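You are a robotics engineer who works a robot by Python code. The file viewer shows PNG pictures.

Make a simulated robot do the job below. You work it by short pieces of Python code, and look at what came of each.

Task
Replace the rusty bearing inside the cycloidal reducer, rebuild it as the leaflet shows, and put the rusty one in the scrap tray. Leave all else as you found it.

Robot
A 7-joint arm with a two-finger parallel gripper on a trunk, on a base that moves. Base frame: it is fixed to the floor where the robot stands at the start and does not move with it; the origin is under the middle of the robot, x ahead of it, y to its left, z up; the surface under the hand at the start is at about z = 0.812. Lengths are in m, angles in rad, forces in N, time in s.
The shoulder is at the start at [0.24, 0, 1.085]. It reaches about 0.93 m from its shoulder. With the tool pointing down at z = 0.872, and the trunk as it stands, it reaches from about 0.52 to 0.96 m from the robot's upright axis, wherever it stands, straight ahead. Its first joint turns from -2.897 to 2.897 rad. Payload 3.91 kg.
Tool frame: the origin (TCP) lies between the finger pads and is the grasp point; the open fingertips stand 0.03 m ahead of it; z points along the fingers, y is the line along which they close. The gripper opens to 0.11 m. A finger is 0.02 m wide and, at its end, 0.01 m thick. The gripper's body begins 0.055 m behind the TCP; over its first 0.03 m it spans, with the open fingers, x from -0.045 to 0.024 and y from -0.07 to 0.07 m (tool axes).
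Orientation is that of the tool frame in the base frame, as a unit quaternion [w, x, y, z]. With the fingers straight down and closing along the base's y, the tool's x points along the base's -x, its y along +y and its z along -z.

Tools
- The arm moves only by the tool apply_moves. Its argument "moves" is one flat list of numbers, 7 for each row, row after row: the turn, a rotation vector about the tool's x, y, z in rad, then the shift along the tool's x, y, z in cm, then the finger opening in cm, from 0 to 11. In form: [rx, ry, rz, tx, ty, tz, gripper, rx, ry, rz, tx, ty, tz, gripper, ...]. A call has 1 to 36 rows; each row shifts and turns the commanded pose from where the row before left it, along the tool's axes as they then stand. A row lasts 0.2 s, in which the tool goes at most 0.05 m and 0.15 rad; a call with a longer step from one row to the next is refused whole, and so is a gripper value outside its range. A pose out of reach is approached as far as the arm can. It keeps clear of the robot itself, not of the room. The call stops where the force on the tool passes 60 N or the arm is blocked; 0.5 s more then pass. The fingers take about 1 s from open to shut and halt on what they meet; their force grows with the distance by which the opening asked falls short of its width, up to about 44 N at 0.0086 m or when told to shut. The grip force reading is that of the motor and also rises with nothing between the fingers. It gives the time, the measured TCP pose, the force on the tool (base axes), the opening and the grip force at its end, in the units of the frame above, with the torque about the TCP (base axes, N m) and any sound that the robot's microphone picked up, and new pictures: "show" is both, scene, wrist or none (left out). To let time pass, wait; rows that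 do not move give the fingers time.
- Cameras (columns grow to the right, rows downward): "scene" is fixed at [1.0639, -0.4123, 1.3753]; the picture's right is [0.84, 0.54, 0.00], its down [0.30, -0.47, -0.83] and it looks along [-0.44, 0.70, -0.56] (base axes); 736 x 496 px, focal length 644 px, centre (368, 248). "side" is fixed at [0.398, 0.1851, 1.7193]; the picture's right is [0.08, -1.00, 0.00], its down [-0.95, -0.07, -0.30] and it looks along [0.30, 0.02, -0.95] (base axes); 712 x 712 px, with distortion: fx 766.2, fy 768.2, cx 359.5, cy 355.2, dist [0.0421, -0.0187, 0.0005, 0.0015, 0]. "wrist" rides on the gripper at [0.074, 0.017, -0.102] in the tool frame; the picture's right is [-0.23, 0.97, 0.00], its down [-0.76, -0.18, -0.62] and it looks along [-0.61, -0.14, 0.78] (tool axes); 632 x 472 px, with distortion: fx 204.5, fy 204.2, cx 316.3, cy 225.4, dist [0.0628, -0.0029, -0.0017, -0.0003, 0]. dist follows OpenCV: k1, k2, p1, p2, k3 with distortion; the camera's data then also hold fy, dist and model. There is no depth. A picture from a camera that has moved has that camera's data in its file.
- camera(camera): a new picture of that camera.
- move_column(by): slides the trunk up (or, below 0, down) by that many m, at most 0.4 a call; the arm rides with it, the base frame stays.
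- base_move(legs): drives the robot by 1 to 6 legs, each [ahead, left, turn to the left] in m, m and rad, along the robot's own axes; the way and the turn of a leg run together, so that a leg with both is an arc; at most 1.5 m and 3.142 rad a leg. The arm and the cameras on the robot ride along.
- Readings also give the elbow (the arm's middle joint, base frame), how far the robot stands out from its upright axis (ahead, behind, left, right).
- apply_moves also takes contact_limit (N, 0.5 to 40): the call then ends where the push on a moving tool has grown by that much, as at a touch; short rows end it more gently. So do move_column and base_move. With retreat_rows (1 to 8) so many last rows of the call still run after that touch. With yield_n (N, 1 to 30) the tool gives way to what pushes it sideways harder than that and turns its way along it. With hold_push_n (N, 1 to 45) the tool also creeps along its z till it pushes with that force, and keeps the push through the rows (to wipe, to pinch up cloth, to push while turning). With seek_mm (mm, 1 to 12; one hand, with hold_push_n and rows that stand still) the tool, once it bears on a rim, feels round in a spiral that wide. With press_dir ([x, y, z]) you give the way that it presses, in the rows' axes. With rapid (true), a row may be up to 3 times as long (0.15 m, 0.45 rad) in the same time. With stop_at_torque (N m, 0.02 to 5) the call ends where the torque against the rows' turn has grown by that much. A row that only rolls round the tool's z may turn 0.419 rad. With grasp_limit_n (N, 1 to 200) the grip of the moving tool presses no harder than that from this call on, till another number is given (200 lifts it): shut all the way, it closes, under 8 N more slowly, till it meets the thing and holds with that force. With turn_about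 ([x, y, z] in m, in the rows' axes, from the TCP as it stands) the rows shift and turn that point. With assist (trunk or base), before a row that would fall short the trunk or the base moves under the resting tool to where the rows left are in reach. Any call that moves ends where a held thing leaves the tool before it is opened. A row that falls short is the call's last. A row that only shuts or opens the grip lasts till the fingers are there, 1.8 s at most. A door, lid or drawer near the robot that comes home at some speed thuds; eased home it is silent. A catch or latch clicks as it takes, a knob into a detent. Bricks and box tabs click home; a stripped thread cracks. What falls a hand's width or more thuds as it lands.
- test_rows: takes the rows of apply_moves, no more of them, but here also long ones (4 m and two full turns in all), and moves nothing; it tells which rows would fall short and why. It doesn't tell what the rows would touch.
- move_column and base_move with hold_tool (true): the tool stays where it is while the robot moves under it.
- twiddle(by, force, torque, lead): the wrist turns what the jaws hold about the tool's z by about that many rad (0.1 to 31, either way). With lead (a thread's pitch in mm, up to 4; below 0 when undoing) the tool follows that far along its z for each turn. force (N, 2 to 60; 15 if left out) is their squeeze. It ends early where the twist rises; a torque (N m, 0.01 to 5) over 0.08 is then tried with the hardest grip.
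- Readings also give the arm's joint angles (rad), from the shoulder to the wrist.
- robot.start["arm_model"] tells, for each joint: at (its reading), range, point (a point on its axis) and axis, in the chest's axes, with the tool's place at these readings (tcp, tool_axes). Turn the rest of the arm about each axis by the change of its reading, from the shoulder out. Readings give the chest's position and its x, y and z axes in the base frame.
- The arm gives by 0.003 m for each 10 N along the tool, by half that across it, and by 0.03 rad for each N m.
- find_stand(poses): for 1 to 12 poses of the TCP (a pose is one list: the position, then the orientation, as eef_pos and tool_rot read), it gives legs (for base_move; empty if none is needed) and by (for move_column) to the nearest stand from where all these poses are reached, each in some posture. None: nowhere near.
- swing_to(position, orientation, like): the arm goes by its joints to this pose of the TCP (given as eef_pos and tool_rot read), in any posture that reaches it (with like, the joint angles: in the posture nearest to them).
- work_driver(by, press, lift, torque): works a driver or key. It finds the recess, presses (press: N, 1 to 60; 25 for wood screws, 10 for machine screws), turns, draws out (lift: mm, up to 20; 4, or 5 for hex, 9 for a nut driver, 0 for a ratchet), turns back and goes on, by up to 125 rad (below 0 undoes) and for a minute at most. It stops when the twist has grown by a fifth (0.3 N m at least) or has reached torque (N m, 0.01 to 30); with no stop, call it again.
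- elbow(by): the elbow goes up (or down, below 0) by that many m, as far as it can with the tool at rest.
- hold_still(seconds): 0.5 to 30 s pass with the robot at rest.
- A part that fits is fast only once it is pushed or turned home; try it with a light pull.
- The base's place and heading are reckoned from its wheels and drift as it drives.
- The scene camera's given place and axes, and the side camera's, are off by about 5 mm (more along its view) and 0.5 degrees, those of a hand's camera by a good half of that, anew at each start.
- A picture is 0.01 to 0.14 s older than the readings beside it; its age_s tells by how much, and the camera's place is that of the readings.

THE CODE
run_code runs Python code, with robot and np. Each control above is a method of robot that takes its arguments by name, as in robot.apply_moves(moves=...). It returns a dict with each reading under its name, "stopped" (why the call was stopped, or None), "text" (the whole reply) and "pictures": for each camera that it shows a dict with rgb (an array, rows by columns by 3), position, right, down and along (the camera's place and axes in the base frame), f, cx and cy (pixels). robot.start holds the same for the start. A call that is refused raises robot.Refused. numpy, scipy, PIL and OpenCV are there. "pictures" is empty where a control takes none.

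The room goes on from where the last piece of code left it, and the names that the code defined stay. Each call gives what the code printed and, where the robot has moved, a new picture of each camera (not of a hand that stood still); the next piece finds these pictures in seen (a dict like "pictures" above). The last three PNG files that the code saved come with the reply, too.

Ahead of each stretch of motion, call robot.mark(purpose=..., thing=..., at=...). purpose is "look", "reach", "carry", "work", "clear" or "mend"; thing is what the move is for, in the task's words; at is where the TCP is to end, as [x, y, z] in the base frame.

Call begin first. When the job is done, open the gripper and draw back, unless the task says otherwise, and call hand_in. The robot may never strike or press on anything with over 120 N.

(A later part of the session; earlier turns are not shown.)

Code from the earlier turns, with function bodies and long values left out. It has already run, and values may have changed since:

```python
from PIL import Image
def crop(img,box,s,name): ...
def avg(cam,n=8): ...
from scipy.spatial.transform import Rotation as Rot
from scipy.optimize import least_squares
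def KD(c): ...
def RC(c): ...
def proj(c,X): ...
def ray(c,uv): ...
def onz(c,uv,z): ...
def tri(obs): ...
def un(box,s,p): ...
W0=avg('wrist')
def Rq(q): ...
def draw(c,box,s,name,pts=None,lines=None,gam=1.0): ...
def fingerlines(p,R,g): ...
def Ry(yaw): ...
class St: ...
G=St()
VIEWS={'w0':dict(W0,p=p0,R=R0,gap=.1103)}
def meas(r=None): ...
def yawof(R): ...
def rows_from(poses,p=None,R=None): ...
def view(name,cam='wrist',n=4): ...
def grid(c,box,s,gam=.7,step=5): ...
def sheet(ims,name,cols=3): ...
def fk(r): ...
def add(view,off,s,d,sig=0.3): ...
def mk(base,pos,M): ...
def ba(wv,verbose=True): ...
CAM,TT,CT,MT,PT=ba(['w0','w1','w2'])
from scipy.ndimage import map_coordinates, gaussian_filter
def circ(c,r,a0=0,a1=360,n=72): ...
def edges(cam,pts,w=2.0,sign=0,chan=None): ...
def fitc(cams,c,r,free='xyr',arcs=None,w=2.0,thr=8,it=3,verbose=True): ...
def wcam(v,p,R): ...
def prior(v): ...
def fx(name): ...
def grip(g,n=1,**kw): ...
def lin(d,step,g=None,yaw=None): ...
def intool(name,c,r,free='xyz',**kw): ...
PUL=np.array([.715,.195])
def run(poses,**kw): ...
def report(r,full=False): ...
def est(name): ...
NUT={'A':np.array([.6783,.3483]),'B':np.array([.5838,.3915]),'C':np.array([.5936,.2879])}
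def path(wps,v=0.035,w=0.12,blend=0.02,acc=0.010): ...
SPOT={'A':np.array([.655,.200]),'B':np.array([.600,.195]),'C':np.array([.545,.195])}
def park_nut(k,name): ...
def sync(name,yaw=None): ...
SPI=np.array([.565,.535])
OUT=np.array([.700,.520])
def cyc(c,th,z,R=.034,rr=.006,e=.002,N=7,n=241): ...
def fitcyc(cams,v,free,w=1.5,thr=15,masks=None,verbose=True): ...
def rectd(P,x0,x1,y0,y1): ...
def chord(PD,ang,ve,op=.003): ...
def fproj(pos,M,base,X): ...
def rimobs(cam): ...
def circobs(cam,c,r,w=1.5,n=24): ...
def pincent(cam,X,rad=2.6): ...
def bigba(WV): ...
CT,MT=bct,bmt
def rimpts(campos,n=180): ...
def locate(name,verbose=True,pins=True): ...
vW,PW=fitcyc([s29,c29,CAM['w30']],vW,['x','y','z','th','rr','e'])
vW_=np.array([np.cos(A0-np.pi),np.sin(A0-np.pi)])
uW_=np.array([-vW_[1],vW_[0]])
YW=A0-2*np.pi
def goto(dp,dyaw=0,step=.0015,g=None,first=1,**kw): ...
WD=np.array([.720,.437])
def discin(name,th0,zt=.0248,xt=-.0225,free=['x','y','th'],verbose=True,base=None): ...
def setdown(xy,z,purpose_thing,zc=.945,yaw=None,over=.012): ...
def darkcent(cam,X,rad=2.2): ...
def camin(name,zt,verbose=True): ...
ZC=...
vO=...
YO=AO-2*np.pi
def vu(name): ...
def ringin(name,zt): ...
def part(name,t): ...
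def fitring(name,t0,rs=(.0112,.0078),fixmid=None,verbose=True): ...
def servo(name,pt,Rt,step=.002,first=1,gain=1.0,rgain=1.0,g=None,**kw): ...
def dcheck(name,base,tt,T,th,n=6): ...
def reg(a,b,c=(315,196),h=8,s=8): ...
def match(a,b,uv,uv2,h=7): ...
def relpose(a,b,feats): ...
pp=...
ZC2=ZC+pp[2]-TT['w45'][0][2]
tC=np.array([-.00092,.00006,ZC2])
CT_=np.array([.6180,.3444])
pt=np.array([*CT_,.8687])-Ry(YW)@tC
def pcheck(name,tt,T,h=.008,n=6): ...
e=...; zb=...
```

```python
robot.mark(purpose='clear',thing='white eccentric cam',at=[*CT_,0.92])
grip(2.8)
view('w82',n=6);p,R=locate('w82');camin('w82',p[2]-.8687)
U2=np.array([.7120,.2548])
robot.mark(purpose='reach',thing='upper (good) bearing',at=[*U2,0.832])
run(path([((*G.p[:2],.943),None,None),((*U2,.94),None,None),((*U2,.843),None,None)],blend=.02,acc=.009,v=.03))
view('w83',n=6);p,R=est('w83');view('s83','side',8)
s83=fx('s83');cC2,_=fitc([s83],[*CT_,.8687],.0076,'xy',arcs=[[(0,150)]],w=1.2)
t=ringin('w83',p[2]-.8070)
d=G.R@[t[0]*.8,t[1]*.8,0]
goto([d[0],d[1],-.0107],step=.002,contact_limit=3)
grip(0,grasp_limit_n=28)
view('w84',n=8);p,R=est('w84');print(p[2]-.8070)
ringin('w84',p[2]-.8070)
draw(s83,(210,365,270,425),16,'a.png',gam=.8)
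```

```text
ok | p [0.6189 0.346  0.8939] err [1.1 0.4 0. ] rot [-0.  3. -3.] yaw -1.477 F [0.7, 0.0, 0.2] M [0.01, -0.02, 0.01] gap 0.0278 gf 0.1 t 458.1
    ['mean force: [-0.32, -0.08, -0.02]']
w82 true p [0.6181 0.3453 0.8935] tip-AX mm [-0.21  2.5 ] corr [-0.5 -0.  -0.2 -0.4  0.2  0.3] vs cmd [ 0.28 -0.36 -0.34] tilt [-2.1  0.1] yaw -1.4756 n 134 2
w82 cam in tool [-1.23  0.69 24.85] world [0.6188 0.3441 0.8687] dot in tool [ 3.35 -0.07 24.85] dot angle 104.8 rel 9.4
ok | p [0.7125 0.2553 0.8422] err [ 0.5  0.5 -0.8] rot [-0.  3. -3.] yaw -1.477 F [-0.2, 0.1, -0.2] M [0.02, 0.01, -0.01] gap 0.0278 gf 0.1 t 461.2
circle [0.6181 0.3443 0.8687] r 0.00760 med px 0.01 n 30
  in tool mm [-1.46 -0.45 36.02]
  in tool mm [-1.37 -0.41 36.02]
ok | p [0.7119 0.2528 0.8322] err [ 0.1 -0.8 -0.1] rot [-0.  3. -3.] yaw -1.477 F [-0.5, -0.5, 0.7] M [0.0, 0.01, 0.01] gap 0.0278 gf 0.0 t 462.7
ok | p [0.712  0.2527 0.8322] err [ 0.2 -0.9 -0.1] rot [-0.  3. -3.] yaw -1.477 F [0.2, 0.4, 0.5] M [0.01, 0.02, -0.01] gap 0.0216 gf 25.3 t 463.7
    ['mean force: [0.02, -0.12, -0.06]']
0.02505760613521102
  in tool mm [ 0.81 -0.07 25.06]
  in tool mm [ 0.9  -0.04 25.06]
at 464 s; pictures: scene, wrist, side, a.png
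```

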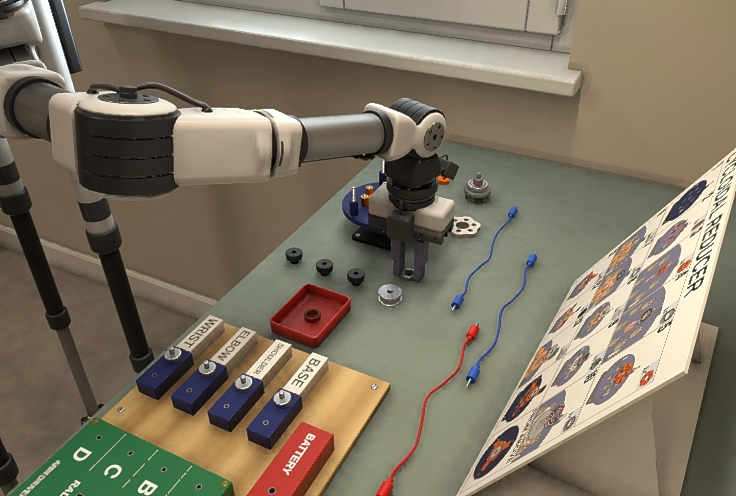

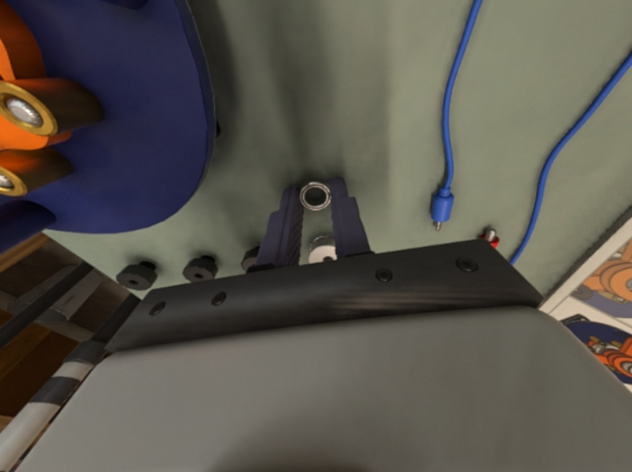

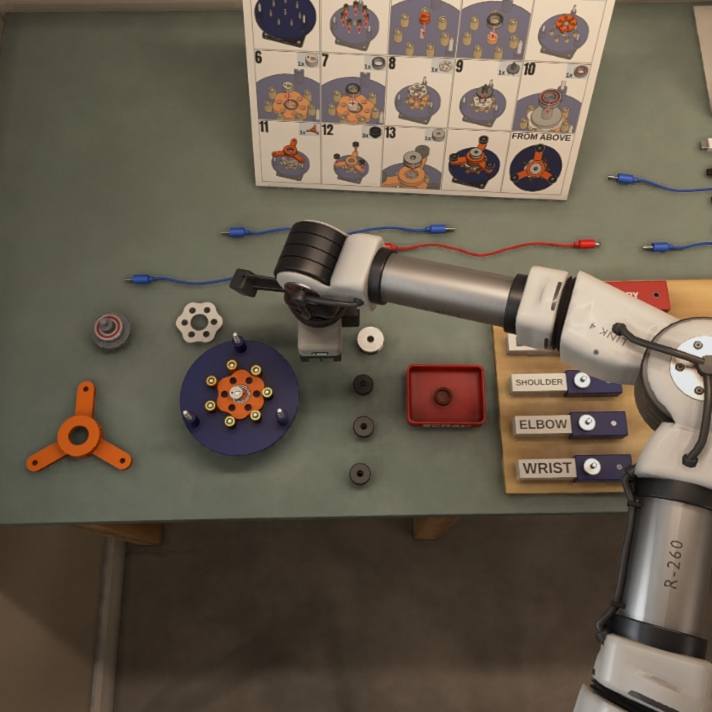

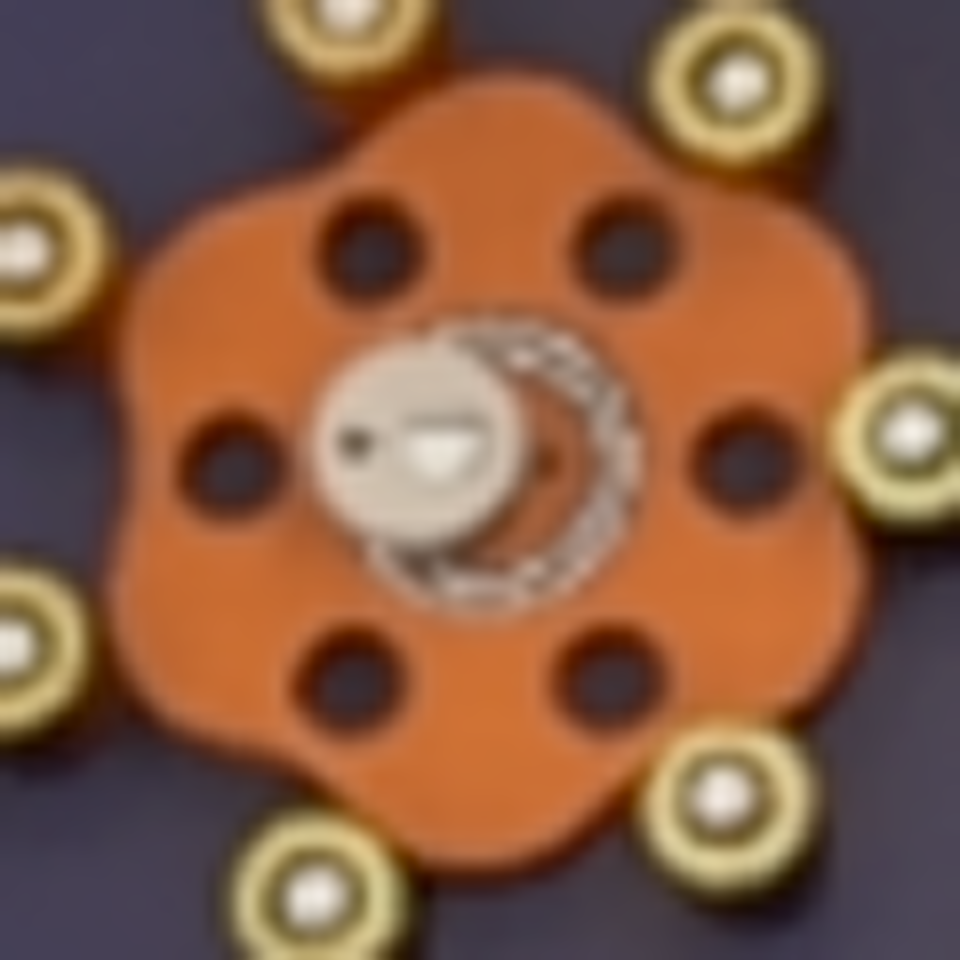

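```python
pp,RR=relpose('w40','w84',[(441,205,.805,12),(489,237,.805,10),(201,268,.815,14),(137,274,.815,14),(30,115,.869,14),(447,140,.80,10),(195,185,.853,12)])
ZU=.0256+pp[2]-TT['w40'][0][2];print(ZU)
ZU=(ZU+.0251)/2
tU=ringin('w84',ZU);CT_=np.array([.6180,.34435])
pt=np.array([*CT_,.869])-Ry(YW)@tU;print(pt)
robot.mark(purpose='carry',thing='upper (good) bearing',at=list(pt))
run(path([((*G.p[:2],.90),None,None),((.70,.266,.945),None,None),((*(pt[:2]+[0,.0003]),.945),None,None),((*(pt[:2]+[0,.0003]),.9065),None,None)],blend=.02,acc=.008,v=.03))
e,zb=pcheck('w85',tU,CT_)
goto([*(e*.7),.8700-zb],step=.001,contact_limit=2)
e,zb=pcheck('w86',tU,CT_);view('c86','scene',8)
p,R=TT['w86']
sheet([draw(CAM['w86'],(290,170,345,225),14,None,lines=[circ(p+R@tU,.0112),circ([*CT_,.8687],.0076)],gam=.7),draw(fx('c86'),(368,172,408,212),19,None,lines=[circ(p+R@tU,.0112)],gam=.7)],'a.png',2)
```

```text
corr [-0.02  0.63  0.63  0.82 -0.41 -0.01] sd [0.07 0.04 0.05 0.83 0.62 0.53] res [-0.02 -0.01 -0.02 -0.18  0.03 -0.01 -0.01  0.05  0.01  0.05  0.22  1.61 -0.1  -0.45]
dp [ 0.09 -1.07 -0.46]
0.02514171648107988
  in tool mm [ 0.77 -0.09 25.12]
  in tool mm [ 0.87 -0.05 25.12]
[0.6181 0.3435 0.8941]
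ok | p [0.6189 0.3437 0.9054] err [ 0.8 -0.1 -1.1] rot [-0.  3. -3.] yaw -1.477 F [0.2, -0.2, -1.0] M [0.01, 0.01, 0.01] gap 0.0216 gf 25.6 t 466.6
w85 true p [0.6178 0.3442 0.9069] tip-AX mm [-0.45  1.51] corr [-0.2  0.7  1.   0.4  0.5  0.1] vs cmd [-0.3   0.38  0.43] tilt [-2.   1.4] yaw -1.4753 n 138 4
   need mm [ 0.37 -0.73] bottom 0.8738
ok | p [0.6194 0.3435 0.903 ] err [1.  0.2 0.3] rot [-0.  3. -3.] yaw -1.477 F [-0.2, 0.0, 0.1] M [0.03, -0.01, 0.0] gap 0.0216 gf 25.5 t 467.7
w86 true p [0.6185 0.3433 0.903 ] tip-AX mm [0.24 0.55] corr [-0.2 -0.5  0.2 -0.2  0.5 -0. ] vs cmd [ 0.12 -0.04  0.27] tilt [-1.8  0.7] yaw -1.4765 n 136 3
   need mm [-0.32  0.23] bottom 0.8698
at 468 s; pictures: scene, wrist, side, a.png
```

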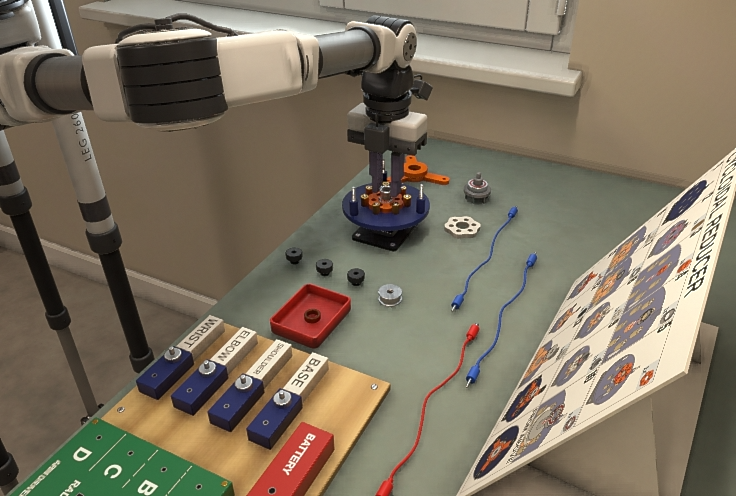

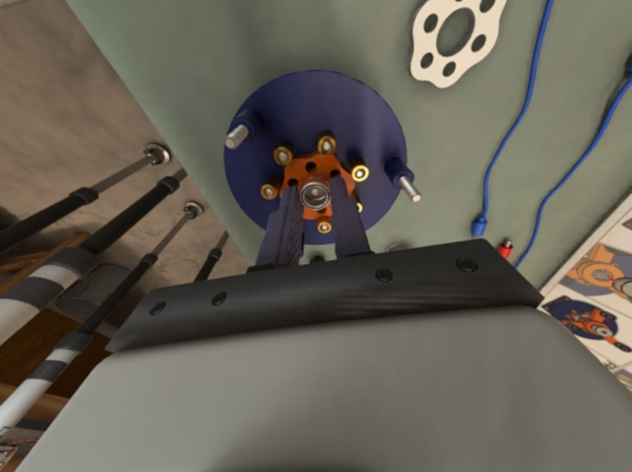

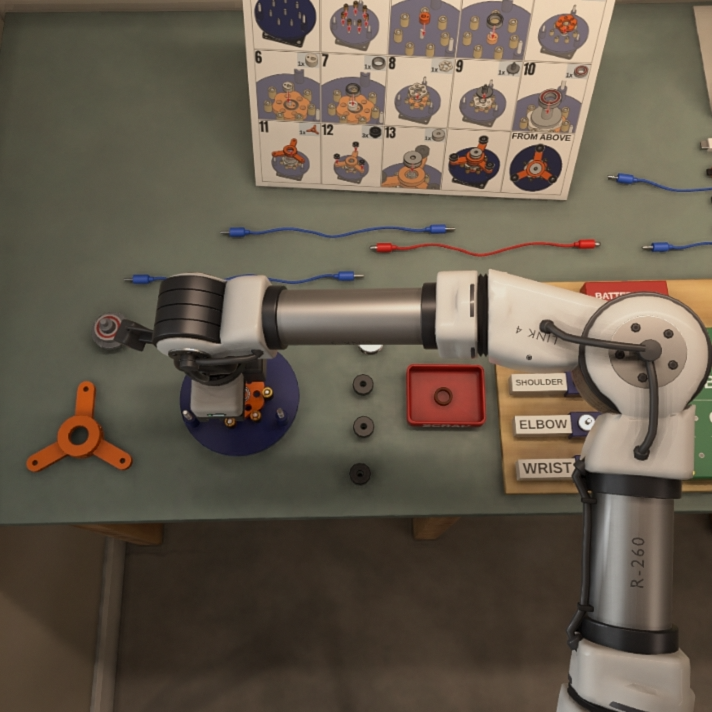

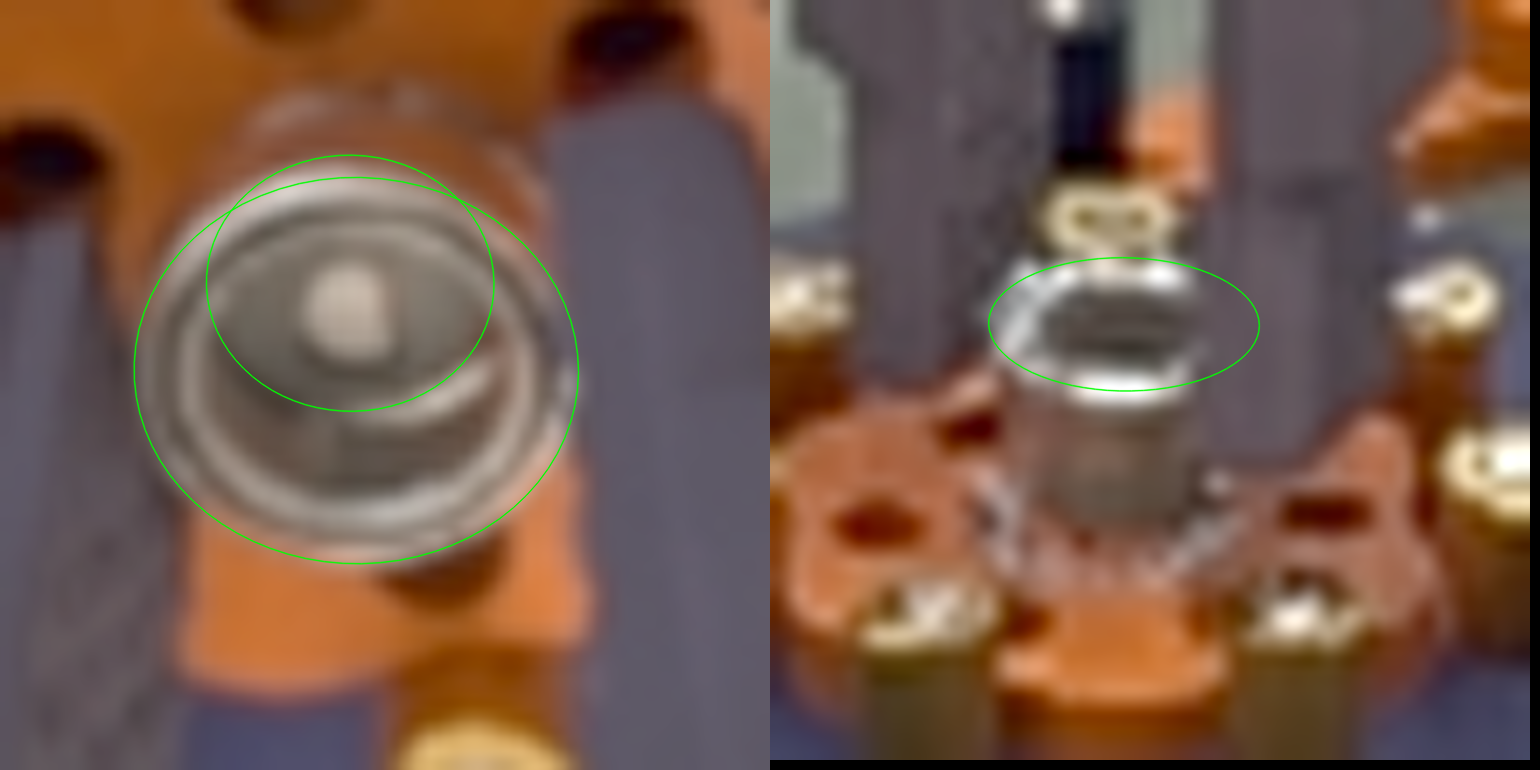

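```python
robot.mark(purpose='work',thing='upper (good) bearing',at=list(pt))
goto([-.0002,.00012,-.0004],step=.0002,contact_limit=2)
e,zb=pcheck('w87',tU,CT_)
if np.linalg.norm(e)<.00033:
    goto([*(e*.3),.8592-zb],step=.0007,contact_limit=2.5)
    e,zb=pcheck('w88',tU,CT_);fitring('w88',tU,rs=(.0112,.0075))
    draw(CAM['w88'],(290,165,345,220),16,'a.png',gam=.7)
```

```text
ok | p [0.6195 0.3436 0.9031] err [1.3 0.2 0.8] rot [-0.  3. -3.] yaw -1.477 F [-0.1, -0.7, -1.2] M [-0.02, 0.01, 0.01] gap 0.0216 gf 25.2 t 468.3
w87 true p [0.6183 0.3437 0.9022] tip-AX mm [0.04 1.03] corr [-0.4 -0.1 -0.7  0.   0.5 -0. ] vs cmd [ 0.11  0.3  -0.09] tilt [-1.7  1.2] yaw -1.4766 n 138 3
   need mm [-0.12 -0.25] bottom 0.8691
STOP | p [0.6184 0.3431 0.8951] err [ 0.2 -0.3 -0. ] rot [-0.  3. -3.] yaw -1.477 F [0.0, 0.3, 0.4] M [-0.01, -0.04, 0.0] gap 0.0216 gf 25.1 t 471.7
    ["stopped in row 14: the force on the tool changed by as much as was asked; the commanded pose now lies on the row's line, as far along as the tool got"]
w88 true p [0.618  0.3431 0.8941] tip-AX mm [-0.27  0.41] corr [ 0.1  0.4 -1.  -0.3  0.3  0.3] vs cmd [-0.15 -0.23 -1.04] tilt [-1.8  0.6] yaw -1.4759 n 136 2
   need mm [0.19 0.37] bottom 0.8609
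w88 mid in tool [-1.55 -0.79 32.78] tilt deg -7.0 mid world [0.6173 0.3415 0.8613]
at 472 s; pictures: scene, wrist, side, a.png
```

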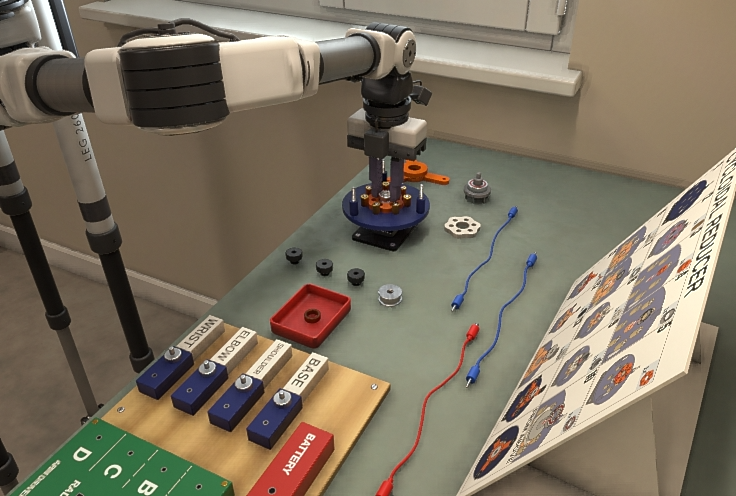

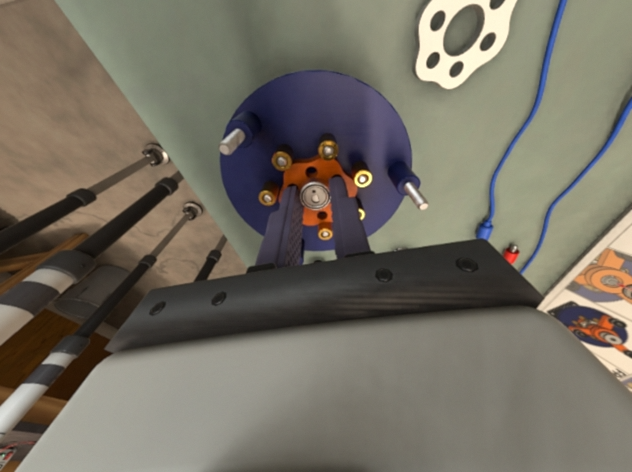

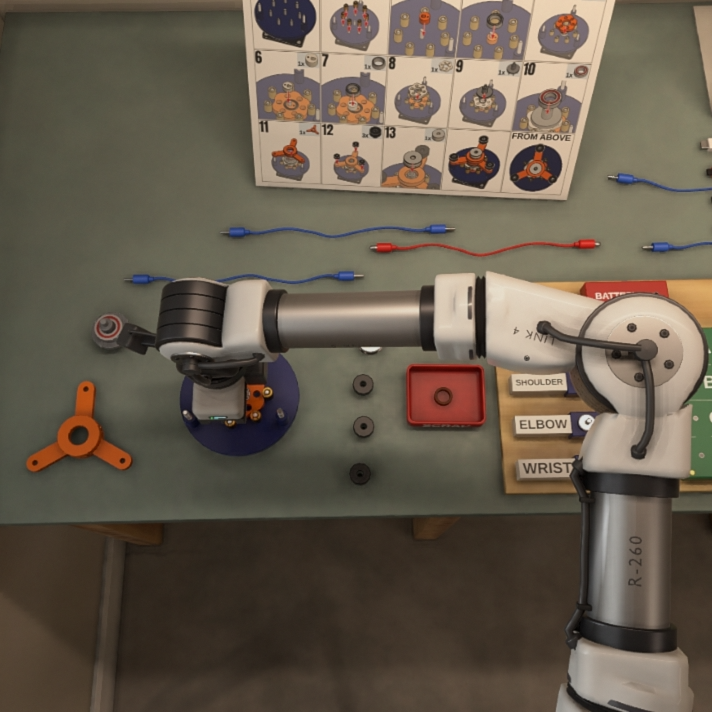

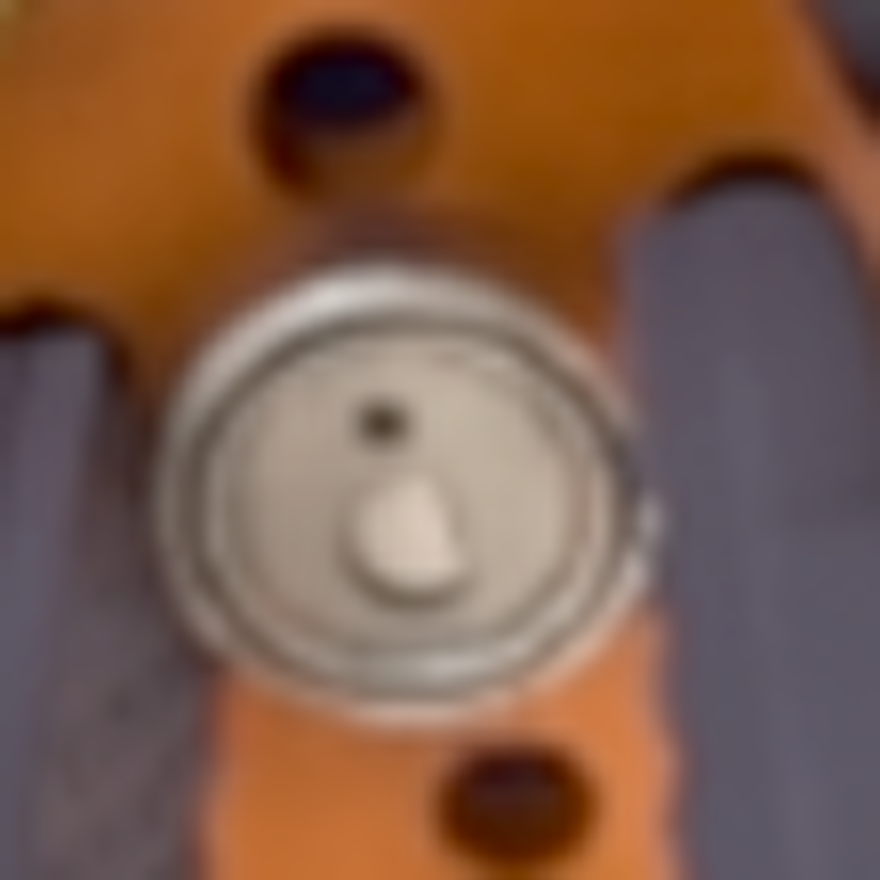

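```python
print(vW,vO,vW_,uW_,YW,YO,WD,OUT,SPI,SPOT,PUL,NUT)
for c in ['scene','side','wrist']:
    Image.fromarray(robot.camera(camera=c)['pictures'][c]['rgb']).save(c+'.png')
```

```text
{'x': np.float64(0.6180975941906096), 'y': np.float64(0.3441795968069588), 'z': np.float64(0.8689020884036692), 'th': np.float64(1.6720966981310939), 'rr': np.float64(0.00626069802801999), 'e': np.float64(0.0020144906427311893)} {'x': np.float64(0.6182624843916467), 'y': np.float64(0.3407920409251157), 'z': np.float64(0.8610617812465625), 'th': np.float64(1.141634378713993), 'rr': 0.0063, 'e': 0.002} [-0.0965  0.9953] [-0.9953 -0.0965] -1.4741050862344105 -1.922904036747238 [0.72  0.437] [0.7  0.52] [0.565 0.535] {'A': array([0.655, 0.2  ]), 'B': array([0.6  , 0.195]), 'C': array([0.545, 0.195])} [0.715 0.195] {'A': array([0.6783, 0.3483]), 'B': array([0.5838, 0.3915]), 'C': array([0.5936, 0.2879])}
at 472 s; pictures: scene.png, side.png, wrist.png
```

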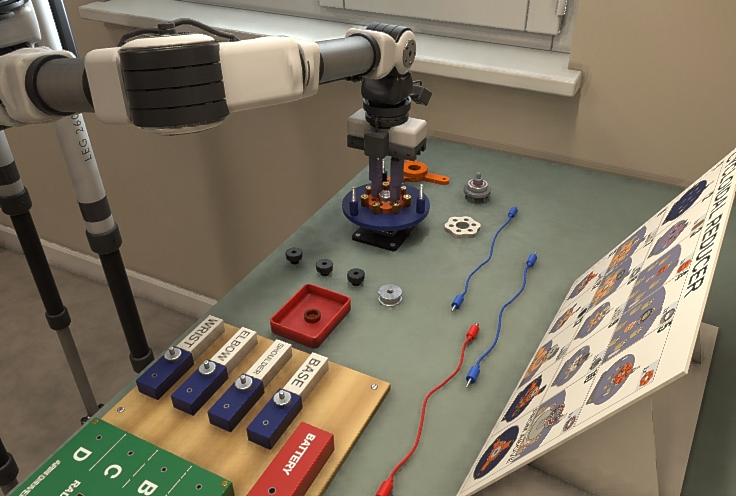

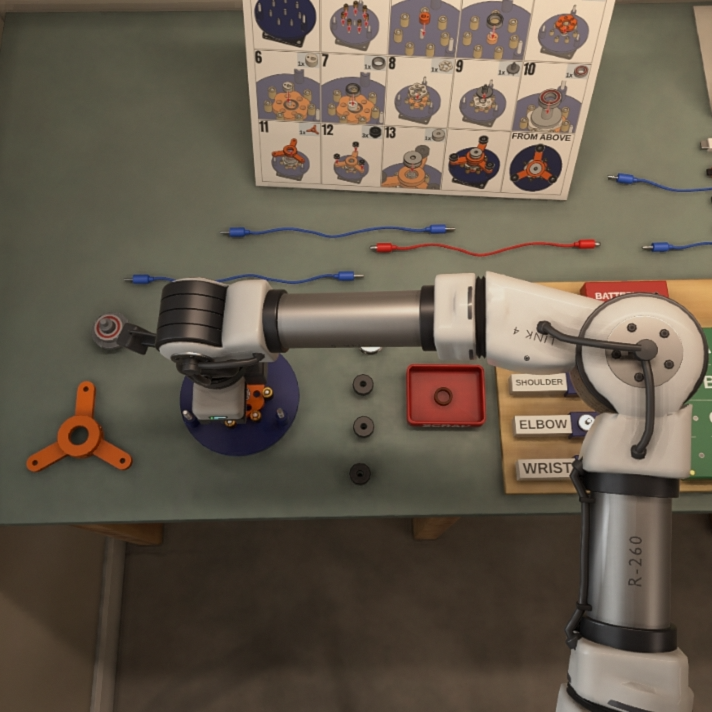

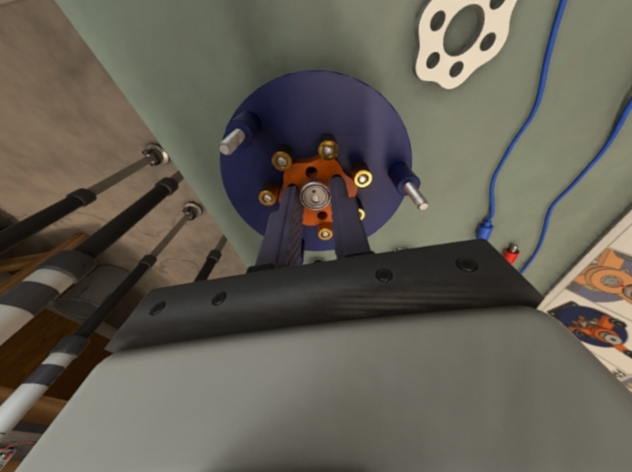

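```python
ims=[]
for n in ['w31','w32','w33','w34','w35','w36']:
    v=VIEWS[n]; print(n,v['p'],'yaw %.3f'%yawof(v['R']),v['gap'], TT.get(n,(None,))[0])
    ims.append(draw(v,(216,110,416,270),3,None))
sheet(ims,'a.png',3)
view('w89');locate('w89')
v_,P=fitcyc([CAM['w89']],dict(vW,x=.723,y=.414,z=.807,th=np.radians(95.9)),['x','y','th'],w=3)
draw(CAM['w89'],(390,0,550,110),6,'b.png',lines=[P])
```

```text
w31 [0.6152 0.3657 0.8943] yaw -1.473 0.0598 [0.6157 0.3668 0.8938]
w32 [0.6152 0.3656 0.8942] yaw -1.473 0.0512 [0.6156 0.3665 0.8937]
w33 [0.6156 0.3681 0.9071] yaw -1.473 0.0512 [0.6153 0.3671 0.9069]
w34 [0.7211 0.4371 0.8319] yaw -1.473 0.0512 [0.7207 0.4366 0.8318]
w35 [0.7211 0.4371 0.8319] yaw -1.473 0.062 [0.7207 0.4366 0.8318]
w36 [0.6181 0.3435 0.906 ] yaw -1.475 0.0277 [0.6171 0.3434 0.9054]
w89 true p [0.618  0.3431 0.8941] tip-AX mm [-0.27  0.41] corr [ 0.1  0.3 -1.  -0.3  0.4  0.3] vs cmd [-0.15 -0.23 -1.05] tilt [-1.8  0.7] yaw -1.4759 n 136 2
{'x': 0.72264, 'y': 0.4143, 'z': 0.807, 'th': 96.01501, 'rr': 0.00626, 'e': 0.00201} med 0.1 158
at 472 s; pictures: a.png, b.png
```

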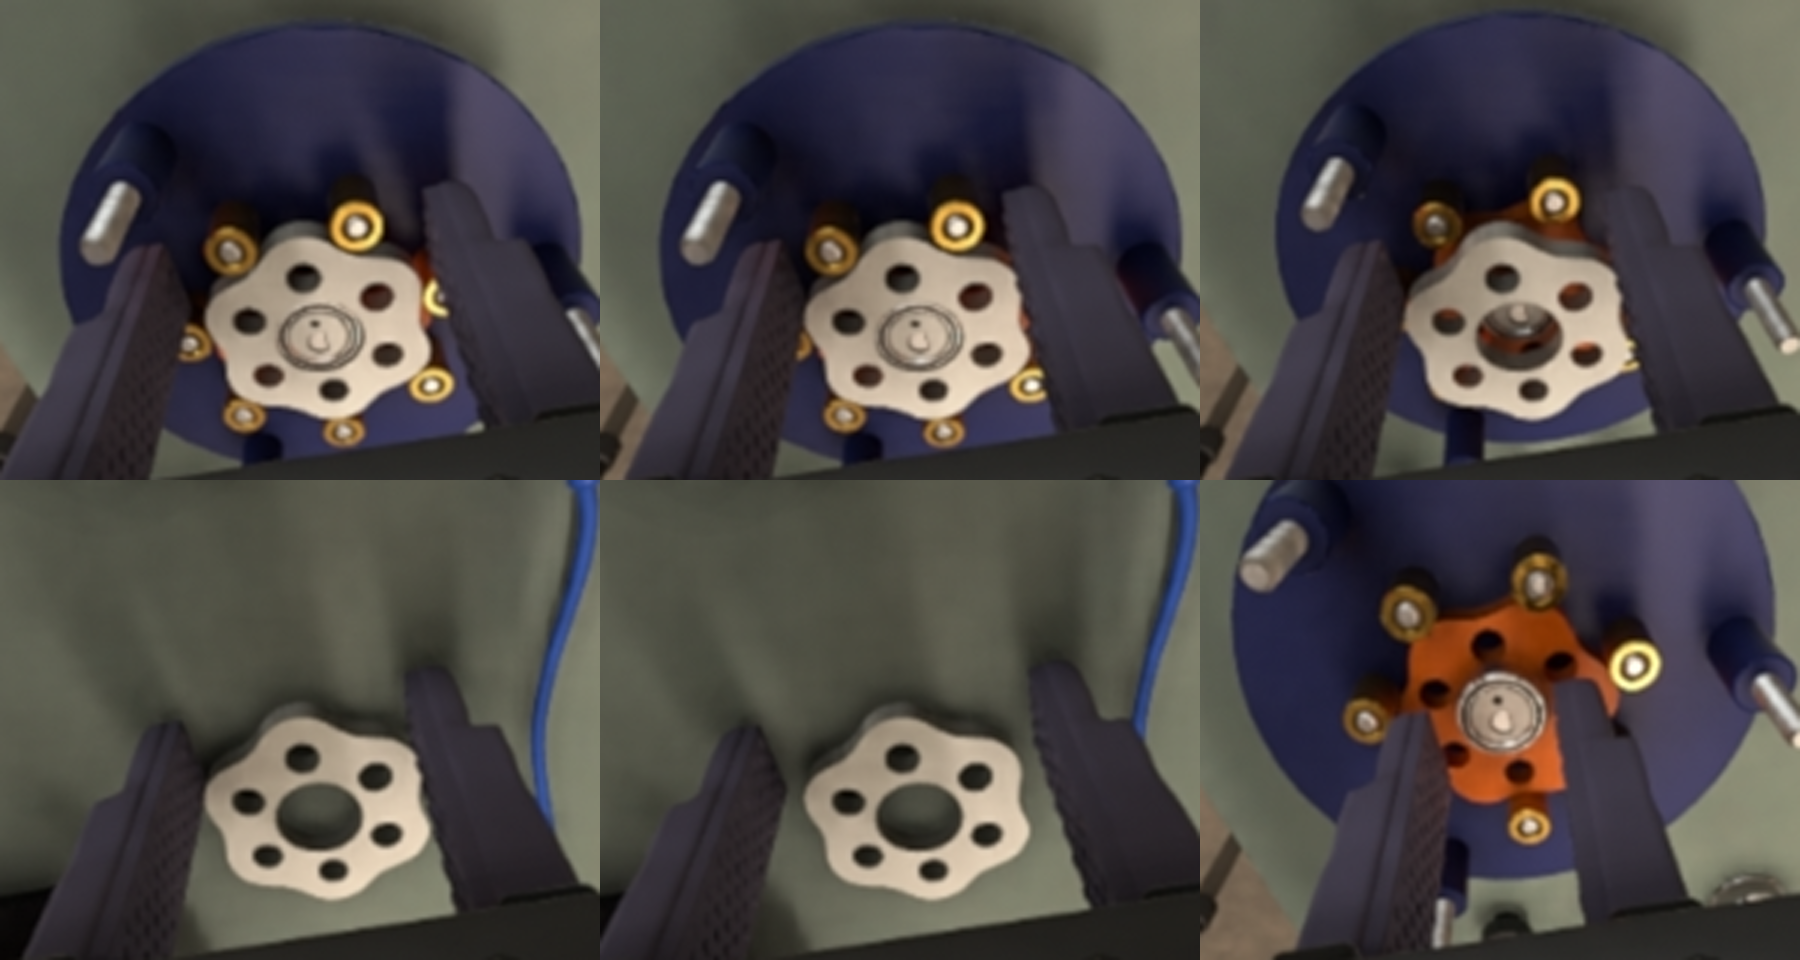

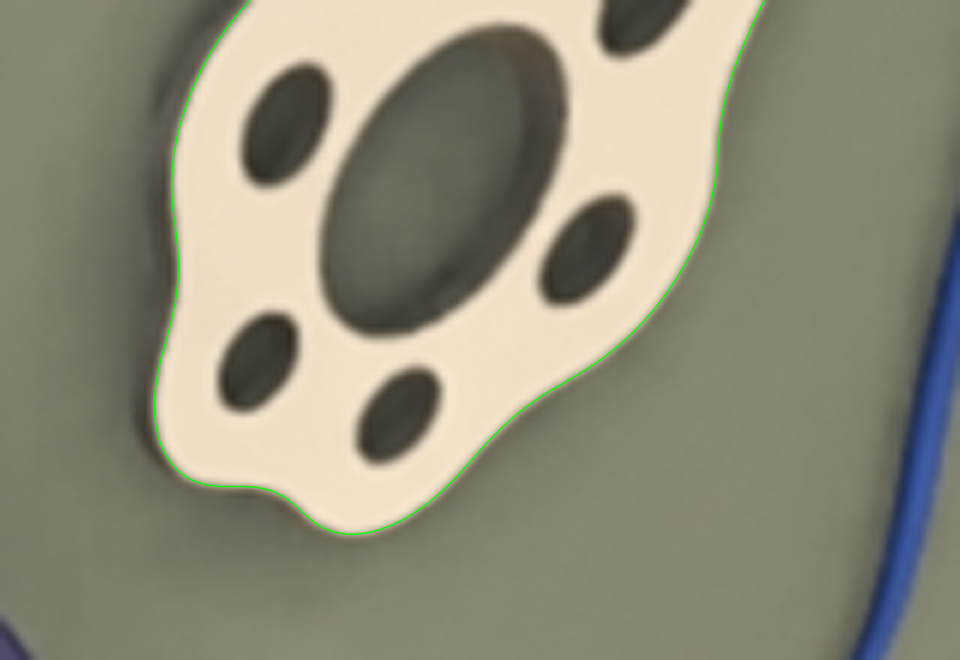

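```python
robot.mark(purpose='clear',thing='upper bearing',at=[*G.p[:2],.94])
grip(2.8)
view('w90');locate('w90')
tW=np.array([.7227,.4142])+.0227*vW_
robot.mark(purpose='reach',thing='white disc',at=[*tW,.8318])
run(path([((*G.p[:2],.915),None,None),((*G.p[:2],.945),None,None),((*tW,.94),YW,6.2),((*tW,.846),None,None)],blend=.02,acc=.009,v=.03))
view('w91');est('w91')
v_,t=discin('w91',np.radians(96),zt=TT['w91'][0][2]-.807,xt=-.0227)
print(discin('w34',np.radians(96))[1],discin('w35',np.radians(96))[1],discin('w32',np.radians(96))[1])
sheet([draw(VIEWS[n],(216,110,416,270),4,None) for n in ['w90','w91']],'a.png',2)
```

```text
ok | p [0.6184 0.343  0.895 ] err [ 0.2 -0.4 -0.1] rot [-0.  3. -3.] yaw -1.477 F [-0.3, 0.4, -0.3] M [-0.02, 0.03, 0.02] gap 0.0282 gf 0.0 t 472.5
    ['mean force: [-0.12, -0.35, 0.02]']
w90 true p [0.618  0.3431 0.8941] tip-AX mm [-0.26  0.36] corr [ 0.1  0.4 -1.  -0.4  0.3  0.3] vs cmd [-0.15 -0.28 -1.05] tilt [-1.8  0.5] yaw -1.4759 n 134 2
ok | p [0.7207 0.4369 0.8459] err [ 0.2  0.1 -0.1] rot [-0.  3. -3.] yaw -1.477 F [-0.7, 0.7, -0.8] M [-0.01, -0.01, 0.01] gap 0.0621 gf 0.1 t 475.6
w91 disc in tool mm [-23.07  -0.6   38.52] th-yaw 180.53 world [0.7214 0.4139 0.807 ] th 95.98
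w34 disc in tool mm [-22.71  -0.04  24.8 ] th-yaw 180.29 world [0.723 0.414 0.807] th 95.94
w35 disc in tool mm [-22.73  -0.05  24.8 ] th-yaw 180.27 world [0.723 0.414 0.807] th 95.92
w32 disc in tool mm [-22.71  -0.07  24.8 ] th-yaw 180.23 world [0.6178 0.344  0.8688] th 95.86
[-0.0227 -0.      0.0248] [-0.0227 -0.      0.0248] [-0.0227 -0.0001  0.0248]
at 476 s; pictures: scene, wrist, side, a.png
```

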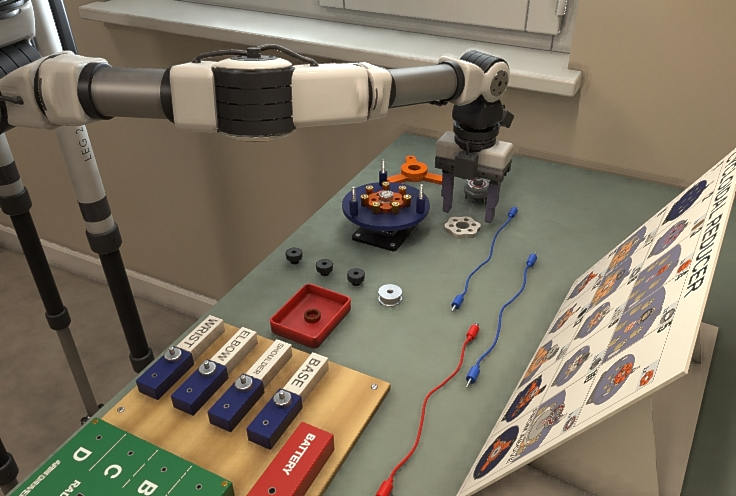

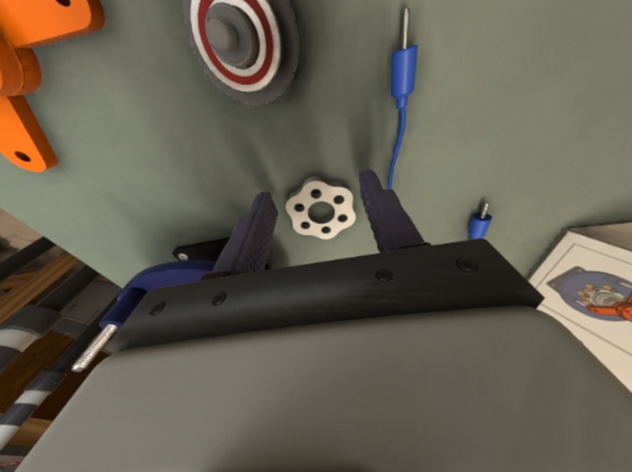

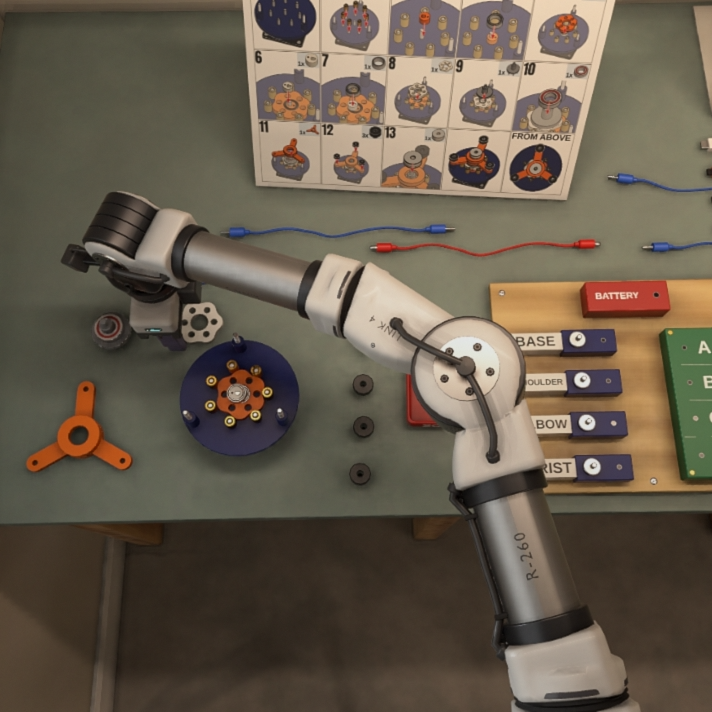

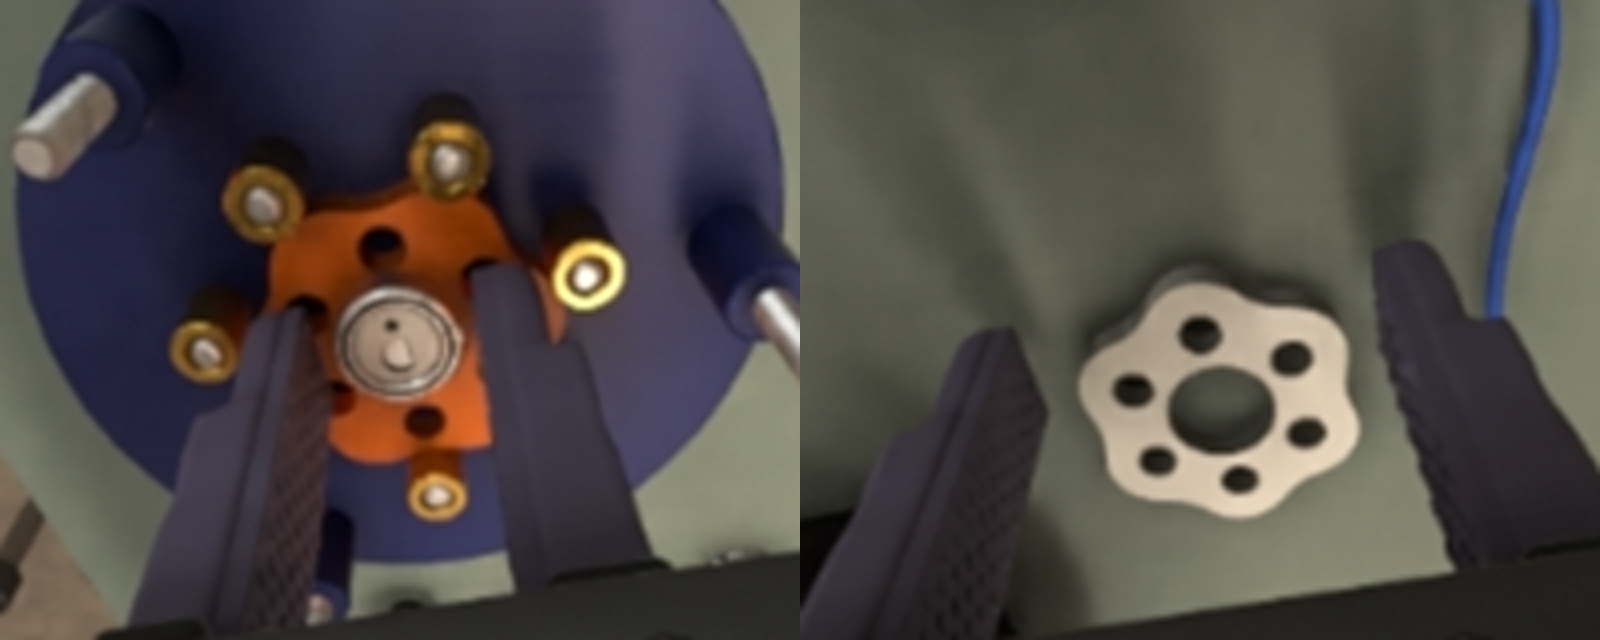

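```python
d=G.R@np.array([-.00037,-.00055,0]); 
goto([d[0],d[1],.8319-G.p[2]],dyaw=.004,step=.004,first=2)
view('w92');est('w92')
v_,t=discin('w92',np.radians(96),zt=TT['w92'][0][2]-.807,xt=-.0227)
v_,t=discin('w92',np.radians(96),zt=TT['w92'][0][2]-.807,xt=-.0227,free=['x','y','z','th'])
v_,t=discin('w35',np.radians(96),zt=.0248,xt=-.0227,free=['x','y','z','th'])
sheet([draw(VIEWS[n],(216,110,416,270),4,None) for n in ['w35','w92']],'a.png',2)
```

```text
ok | p [0.7202 0.4368 0.8316] err [ 0.2  0.4 -0.3] rot [-0.  3. -7.] yaw -1.477 F [-0.1, 0.2, 0.4] M [0.0, 0.01, -0.01] gap 0.0621 gf 0.0 t 476.7
w92 disc in tool mm [-22.52   0.53  24.74] th-yaw 180.46 world [0.7222 0.4135 0.807 ] th 95.83
w92 disc in tool mm [-22.18   0.58  24.21] th-yaw 180.50 world [0.7222 0.4139 0.8075] th 95.88
w35 disc in tool mm [-22.55  -0.    24.52] th-yaw 180.29 world [0.723  0.4142 0.8073] th 95.93
at 477 s; pictures: scene, wrist, side, a.png
```

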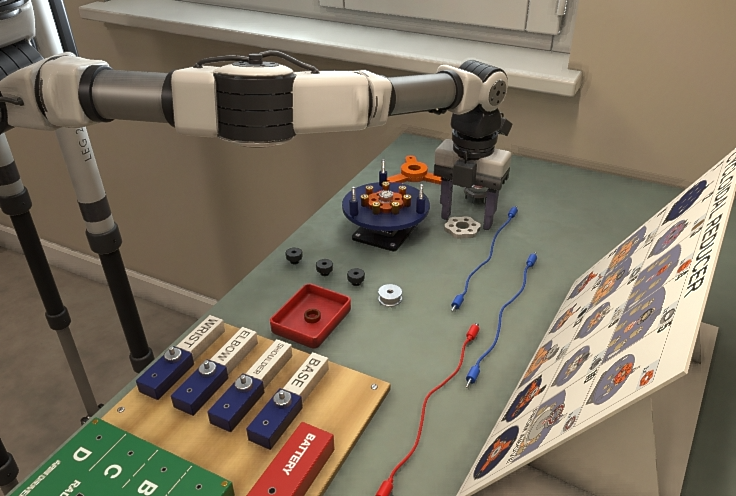

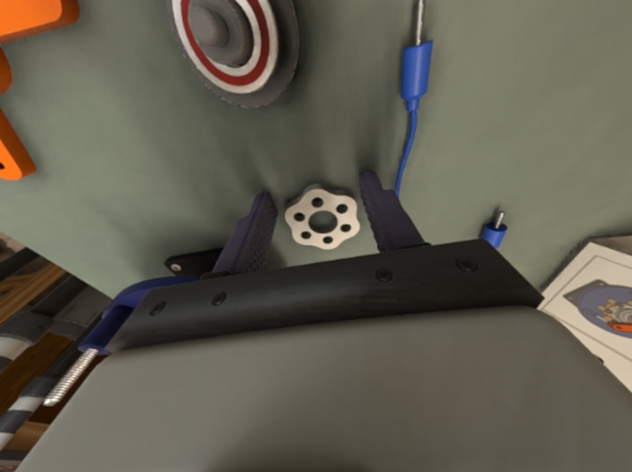

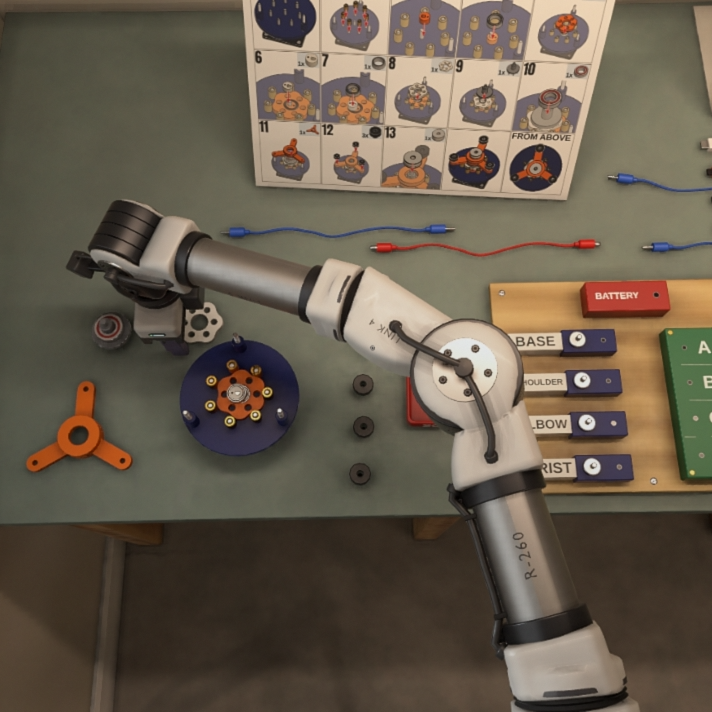

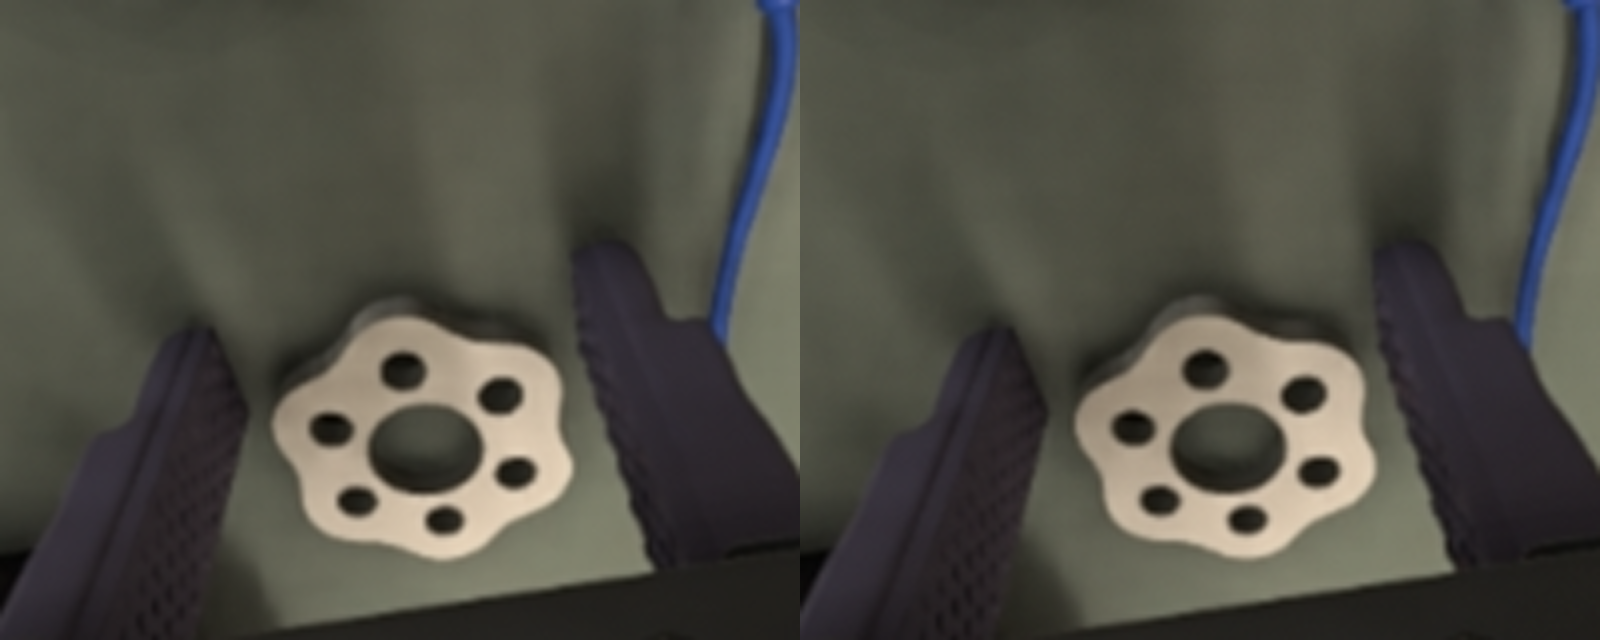

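```python
d=G.R@np.array([0.0001,.00035,0])
run([(G.p+d,G.R.copy(),6.2),(G.p+d,G.R.copy(),0)],grasp_limit_n=22)
view('w93');est('w93')
v_,t=discin('w93',np.radians(96),zt=TT['w93'][0][2]-.807,xt=-.0227)
v_,t=discin('w93',np.radians(96),zt=TT['w93'][0][2]-.807,xt=-.0227,free=['x','y','z','th'])
v_,t=discin('w34',np.radians(96),zt=.0248,xt=-.0227,free=['x','y','z','th'])
sheet([draw(VIEWS[n],(216,110,416,270),4,None) for n in ['w34','w93']],'a.png',2)
```

```text
ok | p [0.7204 0.4365 0.8314] err [ 0.1 -0.  -0.5] rot [-0.  3. -7.] yaw -1.477 F [-0.8, -0.6, 1.4] M [0.03, -0.01, -0.04] gap 0.0518 gf 22.0 t 477.9
w93 disc in tool mm [-22.11  -0.09  24.54] th-yaw 180.76 world [0.7217 0.4135 0.807 ] th 96.13
w93 disc in tool mm [-21.64   0.03  23.81] th-yaw 180.66 world [0.7218 0.414  0.8077] th 96.03
w34 disc in tool mm [-22.45   0.04  24.4 ] th-yaw 180.27 world [0.723  0.4143 0.8074] th 95.91
at 478 s; pictures: scene, wrist, side, a.png
```

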